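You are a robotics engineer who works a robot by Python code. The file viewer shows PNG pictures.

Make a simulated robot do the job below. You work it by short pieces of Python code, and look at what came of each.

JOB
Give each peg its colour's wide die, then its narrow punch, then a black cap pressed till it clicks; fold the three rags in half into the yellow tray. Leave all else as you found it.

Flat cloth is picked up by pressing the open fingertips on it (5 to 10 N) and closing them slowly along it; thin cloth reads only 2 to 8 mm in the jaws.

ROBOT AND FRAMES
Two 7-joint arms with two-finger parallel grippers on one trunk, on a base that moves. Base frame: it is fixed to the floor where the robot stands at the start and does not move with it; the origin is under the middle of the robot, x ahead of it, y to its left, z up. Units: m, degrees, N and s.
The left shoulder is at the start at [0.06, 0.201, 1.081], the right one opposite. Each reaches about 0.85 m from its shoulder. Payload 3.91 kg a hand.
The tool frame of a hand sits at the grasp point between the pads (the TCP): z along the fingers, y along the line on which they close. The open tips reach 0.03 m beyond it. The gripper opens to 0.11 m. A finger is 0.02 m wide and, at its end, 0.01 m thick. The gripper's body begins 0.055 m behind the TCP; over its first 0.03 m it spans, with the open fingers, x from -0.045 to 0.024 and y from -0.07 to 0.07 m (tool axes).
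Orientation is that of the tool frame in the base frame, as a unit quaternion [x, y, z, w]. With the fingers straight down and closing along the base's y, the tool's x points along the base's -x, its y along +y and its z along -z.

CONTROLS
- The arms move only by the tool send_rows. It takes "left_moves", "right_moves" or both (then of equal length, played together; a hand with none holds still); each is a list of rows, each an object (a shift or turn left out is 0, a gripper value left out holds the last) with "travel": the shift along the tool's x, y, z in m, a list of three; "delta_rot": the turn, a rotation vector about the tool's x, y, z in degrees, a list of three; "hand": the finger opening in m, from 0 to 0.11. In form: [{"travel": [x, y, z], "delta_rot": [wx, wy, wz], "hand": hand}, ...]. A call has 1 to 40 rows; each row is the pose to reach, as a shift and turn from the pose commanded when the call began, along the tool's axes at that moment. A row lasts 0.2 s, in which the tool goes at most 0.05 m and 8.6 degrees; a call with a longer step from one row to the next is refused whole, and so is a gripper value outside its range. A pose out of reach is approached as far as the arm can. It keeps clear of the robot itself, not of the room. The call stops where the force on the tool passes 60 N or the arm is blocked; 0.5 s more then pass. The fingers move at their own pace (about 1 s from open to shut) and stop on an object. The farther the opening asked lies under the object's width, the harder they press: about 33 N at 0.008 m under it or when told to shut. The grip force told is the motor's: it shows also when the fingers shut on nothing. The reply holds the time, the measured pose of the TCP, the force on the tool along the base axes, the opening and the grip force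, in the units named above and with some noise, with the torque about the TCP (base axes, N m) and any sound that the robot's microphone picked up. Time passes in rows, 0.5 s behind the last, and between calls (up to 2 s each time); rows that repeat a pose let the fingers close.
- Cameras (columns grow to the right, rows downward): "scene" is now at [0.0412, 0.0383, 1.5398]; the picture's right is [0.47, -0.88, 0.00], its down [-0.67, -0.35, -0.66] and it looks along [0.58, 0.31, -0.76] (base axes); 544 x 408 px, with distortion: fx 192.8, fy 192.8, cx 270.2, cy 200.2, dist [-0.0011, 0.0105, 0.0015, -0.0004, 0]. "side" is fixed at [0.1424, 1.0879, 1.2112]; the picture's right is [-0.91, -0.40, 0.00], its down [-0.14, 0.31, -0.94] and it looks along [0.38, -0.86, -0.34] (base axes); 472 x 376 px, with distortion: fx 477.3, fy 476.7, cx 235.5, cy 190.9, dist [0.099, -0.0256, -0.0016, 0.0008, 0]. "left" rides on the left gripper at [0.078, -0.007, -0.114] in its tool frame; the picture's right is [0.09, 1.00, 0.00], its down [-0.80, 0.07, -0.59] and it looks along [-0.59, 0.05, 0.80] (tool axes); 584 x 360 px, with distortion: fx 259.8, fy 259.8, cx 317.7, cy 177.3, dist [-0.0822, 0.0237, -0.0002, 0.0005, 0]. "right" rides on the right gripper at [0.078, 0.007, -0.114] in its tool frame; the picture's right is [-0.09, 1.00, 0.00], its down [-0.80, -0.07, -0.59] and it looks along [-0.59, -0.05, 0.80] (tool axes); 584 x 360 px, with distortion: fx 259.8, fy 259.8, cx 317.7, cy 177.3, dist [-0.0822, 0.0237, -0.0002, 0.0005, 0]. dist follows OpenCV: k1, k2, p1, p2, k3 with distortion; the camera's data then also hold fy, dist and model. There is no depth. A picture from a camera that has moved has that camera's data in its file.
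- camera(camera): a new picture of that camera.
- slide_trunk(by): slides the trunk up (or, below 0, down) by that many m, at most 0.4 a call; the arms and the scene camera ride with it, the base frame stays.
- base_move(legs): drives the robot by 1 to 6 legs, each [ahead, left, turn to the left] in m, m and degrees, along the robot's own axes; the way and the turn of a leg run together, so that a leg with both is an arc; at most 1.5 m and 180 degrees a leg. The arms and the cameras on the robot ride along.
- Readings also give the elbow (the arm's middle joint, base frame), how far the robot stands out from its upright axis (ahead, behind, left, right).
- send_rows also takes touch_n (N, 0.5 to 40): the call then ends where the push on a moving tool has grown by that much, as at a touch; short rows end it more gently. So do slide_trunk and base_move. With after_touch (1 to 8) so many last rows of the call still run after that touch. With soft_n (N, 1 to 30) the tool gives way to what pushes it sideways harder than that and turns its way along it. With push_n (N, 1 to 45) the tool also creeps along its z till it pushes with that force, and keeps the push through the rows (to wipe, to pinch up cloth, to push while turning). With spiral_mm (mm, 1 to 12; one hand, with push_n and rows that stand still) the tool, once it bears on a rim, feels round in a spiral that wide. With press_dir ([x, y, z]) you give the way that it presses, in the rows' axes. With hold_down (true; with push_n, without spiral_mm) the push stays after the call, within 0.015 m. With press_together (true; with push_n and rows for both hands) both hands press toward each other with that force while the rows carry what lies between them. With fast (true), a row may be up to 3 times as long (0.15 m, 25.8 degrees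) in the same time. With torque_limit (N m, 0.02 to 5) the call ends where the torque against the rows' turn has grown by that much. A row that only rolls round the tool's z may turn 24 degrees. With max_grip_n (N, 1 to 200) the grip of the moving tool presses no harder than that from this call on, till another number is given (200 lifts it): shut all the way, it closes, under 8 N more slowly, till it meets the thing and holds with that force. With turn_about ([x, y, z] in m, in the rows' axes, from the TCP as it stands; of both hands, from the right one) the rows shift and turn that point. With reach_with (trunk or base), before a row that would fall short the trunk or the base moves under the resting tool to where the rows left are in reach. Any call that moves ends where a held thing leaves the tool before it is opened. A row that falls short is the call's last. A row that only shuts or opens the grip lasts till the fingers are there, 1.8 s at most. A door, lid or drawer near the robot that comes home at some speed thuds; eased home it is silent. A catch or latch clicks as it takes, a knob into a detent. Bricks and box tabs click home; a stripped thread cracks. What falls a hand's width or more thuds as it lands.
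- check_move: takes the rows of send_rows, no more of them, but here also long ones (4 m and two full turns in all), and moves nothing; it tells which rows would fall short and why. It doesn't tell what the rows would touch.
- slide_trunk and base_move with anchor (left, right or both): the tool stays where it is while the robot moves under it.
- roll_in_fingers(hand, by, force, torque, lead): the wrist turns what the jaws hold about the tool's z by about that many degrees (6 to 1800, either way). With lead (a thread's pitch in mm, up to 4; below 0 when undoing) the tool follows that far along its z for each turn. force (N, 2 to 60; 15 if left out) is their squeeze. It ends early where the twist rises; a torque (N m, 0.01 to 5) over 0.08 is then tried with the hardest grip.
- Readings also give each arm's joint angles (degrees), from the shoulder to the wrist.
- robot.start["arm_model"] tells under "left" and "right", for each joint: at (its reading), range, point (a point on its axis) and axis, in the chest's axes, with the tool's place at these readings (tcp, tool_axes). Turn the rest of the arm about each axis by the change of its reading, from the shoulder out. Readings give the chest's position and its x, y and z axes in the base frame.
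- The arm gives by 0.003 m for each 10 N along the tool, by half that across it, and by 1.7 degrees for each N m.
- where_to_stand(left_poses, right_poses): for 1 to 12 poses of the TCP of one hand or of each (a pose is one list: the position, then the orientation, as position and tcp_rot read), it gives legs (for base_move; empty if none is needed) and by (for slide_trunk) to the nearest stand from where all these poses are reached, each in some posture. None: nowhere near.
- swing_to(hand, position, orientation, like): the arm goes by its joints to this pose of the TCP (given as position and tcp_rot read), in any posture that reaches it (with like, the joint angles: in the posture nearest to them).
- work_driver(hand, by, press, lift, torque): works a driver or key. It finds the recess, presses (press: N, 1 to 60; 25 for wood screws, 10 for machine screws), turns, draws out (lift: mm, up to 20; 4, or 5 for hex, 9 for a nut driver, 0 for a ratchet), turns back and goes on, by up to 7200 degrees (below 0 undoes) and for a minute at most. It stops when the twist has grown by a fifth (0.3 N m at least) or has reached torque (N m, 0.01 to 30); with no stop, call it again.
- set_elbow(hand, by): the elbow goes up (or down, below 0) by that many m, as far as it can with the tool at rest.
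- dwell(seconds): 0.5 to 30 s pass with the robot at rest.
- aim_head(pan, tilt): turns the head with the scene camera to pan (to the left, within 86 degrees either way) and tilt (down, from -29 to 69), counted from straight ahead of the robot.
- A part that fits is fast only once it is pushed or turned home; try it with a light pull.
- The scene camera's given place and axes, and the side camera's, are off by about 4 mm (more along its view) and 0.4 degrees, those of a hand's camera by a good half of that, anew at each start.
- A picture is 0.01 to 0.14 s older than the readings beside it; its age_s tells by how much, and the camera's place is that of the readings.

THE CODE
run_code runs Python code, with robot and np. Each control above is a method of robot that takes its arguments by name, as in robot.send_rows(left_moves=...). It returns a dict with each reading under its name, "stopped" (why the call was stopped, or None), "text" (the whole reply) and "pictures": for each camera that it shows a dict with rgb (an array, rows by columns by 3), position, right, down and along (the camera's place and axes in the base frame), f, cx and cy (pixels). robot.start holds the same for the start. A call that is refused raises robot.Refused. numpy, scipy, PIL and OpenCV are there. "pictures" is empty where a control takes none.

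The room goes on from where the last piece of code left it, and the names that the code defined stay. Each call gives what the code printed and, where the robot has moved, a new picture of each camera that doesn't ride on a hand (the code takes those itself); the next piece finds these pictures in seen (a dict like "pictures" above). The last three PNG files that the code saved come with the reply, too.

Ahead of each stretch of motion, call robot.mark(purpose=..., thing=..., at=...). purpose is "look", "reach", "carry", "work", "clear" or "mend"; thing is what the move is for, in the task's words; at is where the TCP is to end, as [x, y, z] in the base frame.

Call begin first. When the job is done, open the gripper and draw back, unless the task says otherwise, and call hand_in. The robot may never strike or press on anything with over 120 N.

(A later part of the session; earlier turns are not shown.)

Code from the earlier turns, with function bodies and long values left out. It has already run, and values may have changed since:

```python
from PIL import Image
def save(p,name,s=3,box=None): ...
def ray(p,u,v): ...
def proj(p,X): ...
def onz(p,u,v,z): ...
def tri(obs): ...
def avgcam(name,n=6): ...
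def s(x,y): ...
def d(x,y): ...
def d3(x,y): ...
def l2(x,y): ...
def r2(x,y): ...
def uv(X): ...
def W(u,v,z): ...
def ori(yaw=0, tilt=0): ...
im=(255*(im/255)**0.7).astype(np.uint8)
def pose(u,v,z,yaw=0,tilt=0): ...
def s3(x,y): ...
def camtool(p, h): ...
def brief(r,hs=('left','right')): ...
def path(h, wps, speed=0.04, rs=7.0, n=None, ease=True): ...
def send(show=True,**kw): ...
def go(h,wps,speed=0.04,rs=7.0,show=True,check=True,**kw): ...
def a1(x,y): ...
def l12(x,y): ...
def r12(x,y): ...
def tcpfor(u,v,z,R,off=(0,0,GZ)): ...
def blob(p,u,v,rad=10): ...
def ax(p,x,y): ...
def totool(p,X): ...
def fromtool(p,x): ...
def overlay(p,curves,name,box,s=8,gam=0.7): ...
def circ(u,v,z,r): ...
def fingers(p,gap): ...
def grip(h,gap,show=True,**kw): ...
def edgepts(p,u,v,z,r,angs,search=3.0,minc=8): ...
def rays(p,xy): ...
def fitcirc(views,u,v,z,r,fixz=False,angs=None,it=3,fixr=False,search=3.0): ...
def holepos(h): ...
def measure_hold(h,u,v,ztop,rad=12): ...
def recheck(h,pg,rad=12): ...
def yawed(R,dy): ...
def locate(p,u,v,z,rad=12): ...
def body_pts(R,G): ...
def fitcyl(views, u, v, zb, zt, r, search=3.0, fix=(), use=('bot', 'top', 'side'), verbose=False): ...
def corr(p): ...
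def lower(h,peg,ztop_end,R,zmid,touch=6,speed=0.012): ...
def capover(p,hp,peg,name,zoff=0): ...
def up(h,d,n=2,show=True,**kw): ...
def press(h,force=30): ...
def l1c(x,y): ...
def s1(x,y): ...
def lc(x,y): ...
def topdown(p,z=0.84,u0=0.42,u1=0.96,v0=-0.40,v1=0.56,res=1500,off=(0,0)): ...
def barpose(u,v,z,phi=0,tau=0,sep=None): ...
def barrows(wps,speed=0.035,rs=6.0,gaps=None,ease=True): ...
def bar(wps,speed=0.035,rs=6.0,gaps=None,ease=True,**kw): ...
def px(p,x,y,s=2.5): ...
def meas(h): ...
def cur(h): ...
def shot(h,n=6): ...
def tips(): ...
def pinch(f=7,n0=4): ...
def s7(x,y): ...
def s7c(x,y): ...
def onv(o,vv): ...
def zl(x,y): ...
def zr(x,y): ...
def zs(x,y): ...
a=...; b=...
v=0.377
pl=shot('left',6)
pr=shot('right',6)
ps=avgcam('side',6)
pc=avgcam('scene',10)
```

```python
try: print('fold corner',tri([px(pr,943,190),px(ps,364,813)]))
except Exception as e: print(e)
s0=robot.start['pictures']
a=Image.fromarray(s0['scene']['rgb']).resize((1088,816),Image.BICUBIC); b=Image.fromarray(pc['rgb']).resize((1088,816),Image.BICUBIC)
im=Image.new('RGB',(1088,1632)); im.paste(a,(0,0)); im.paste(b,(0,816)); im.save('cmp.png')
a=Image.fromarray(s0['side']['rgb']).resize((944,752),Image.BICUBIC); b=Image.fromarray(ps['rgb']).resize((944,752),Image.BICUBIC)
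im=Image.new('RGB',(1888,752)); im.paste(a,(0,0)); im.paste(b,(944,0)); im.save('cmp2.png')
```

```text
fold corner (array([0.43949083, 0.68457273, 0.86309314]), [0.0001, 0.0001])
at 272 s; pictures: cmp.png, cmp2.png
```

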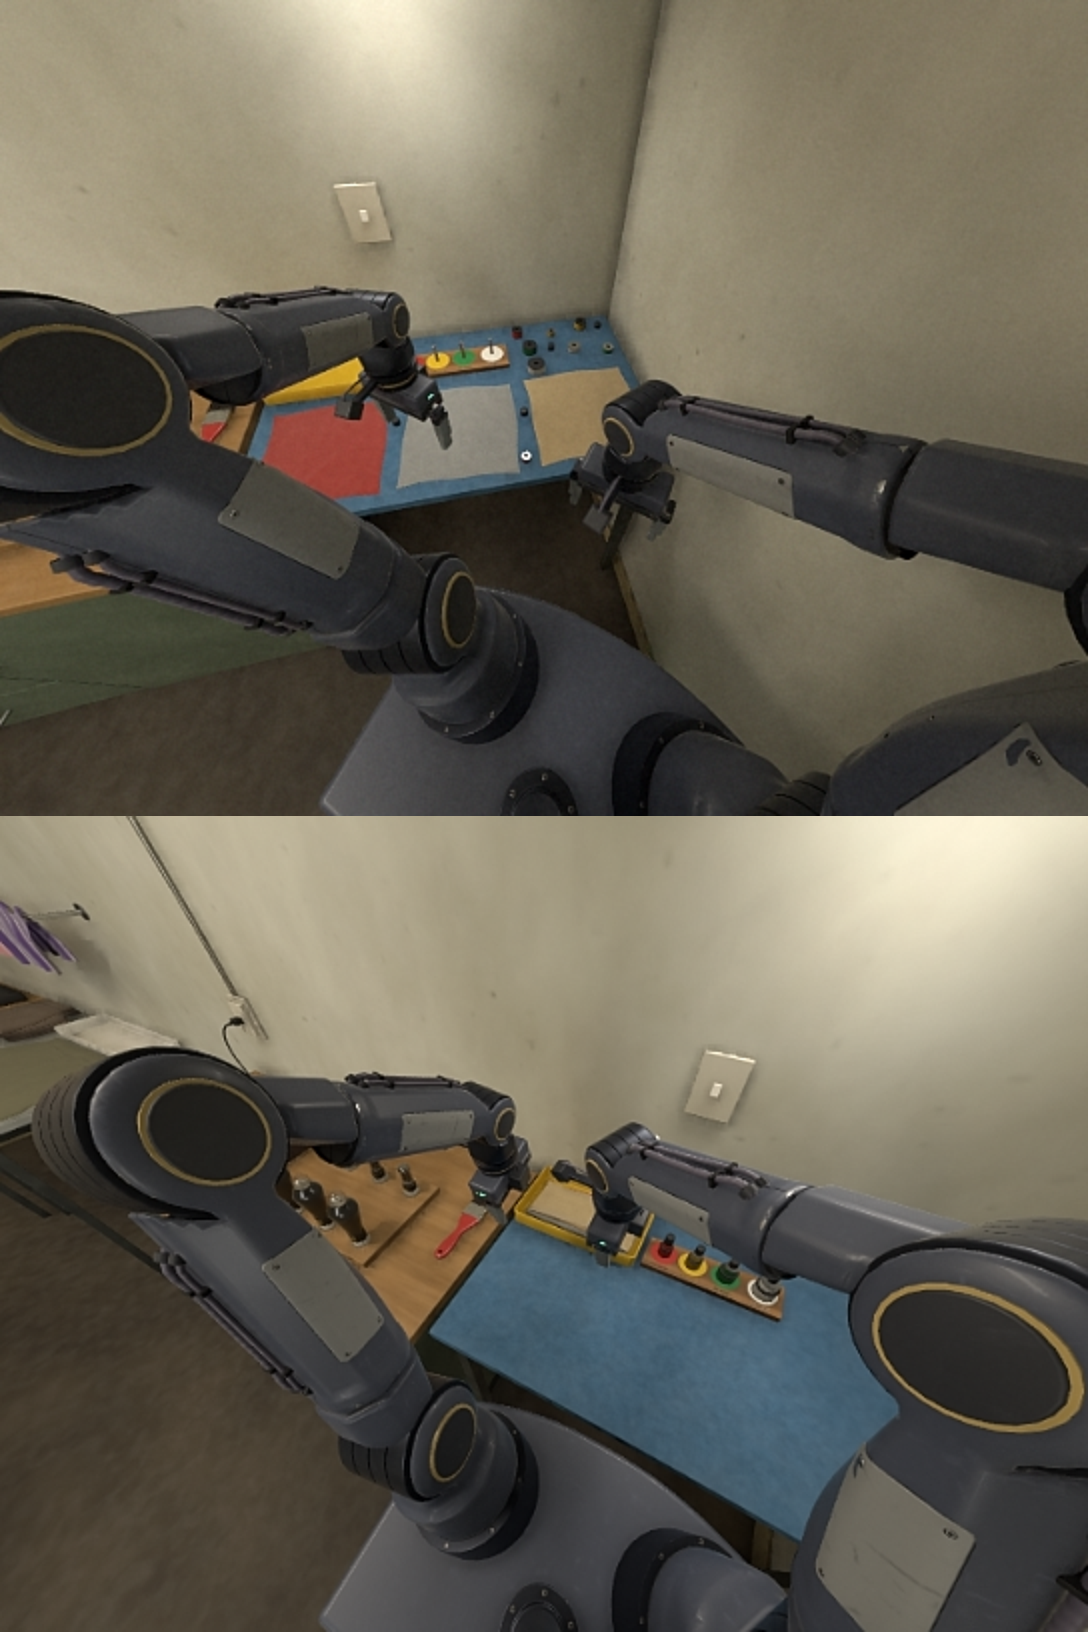

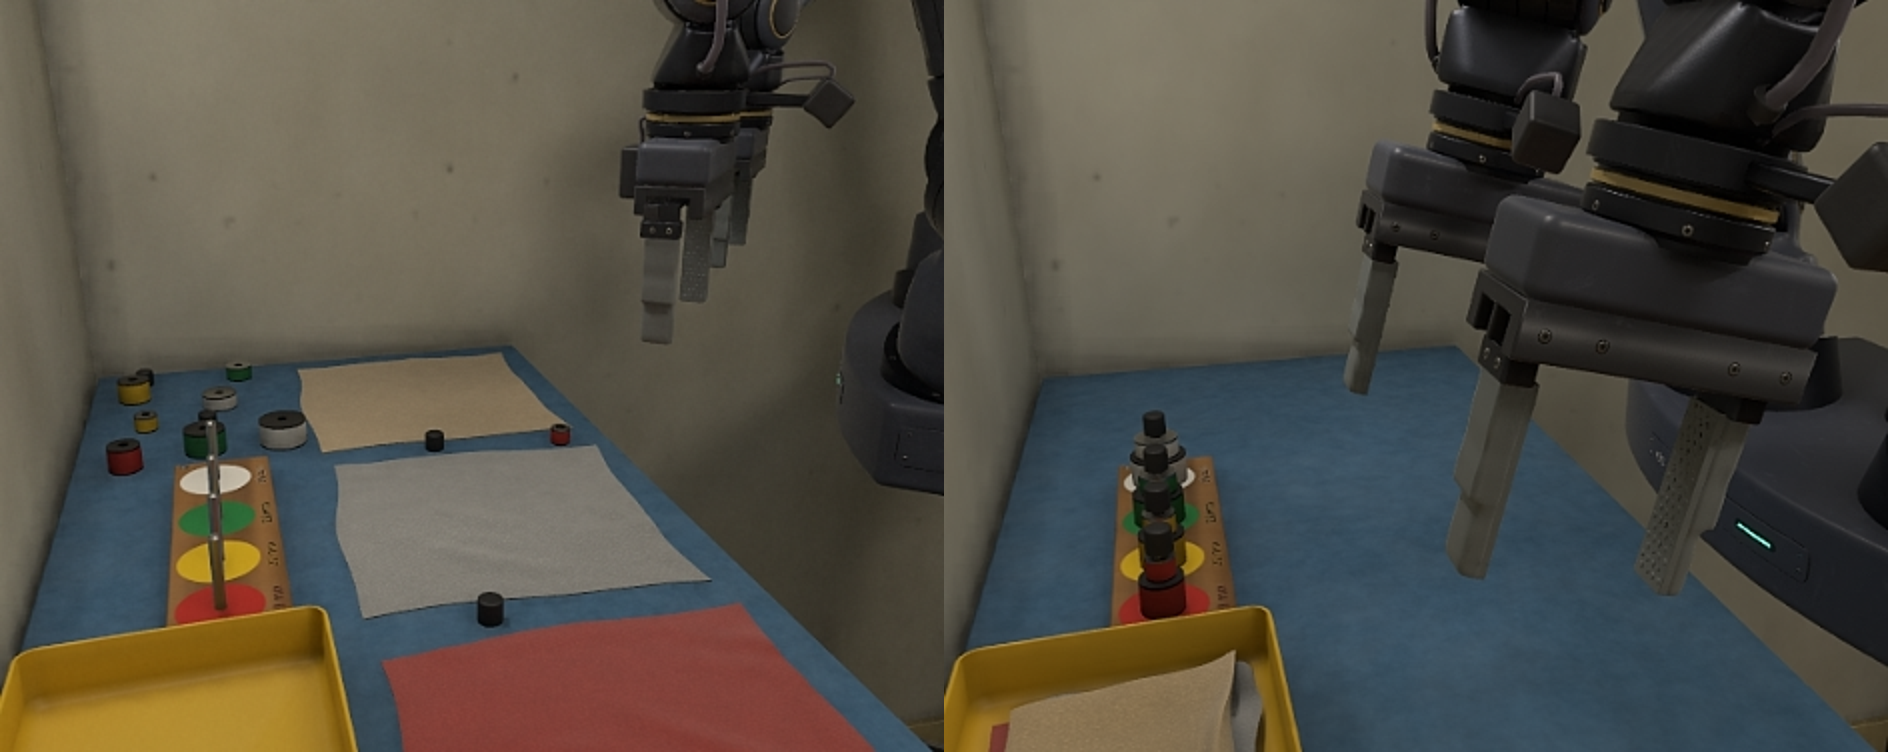

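Request:
hand_in()

```text
Handed in.
```

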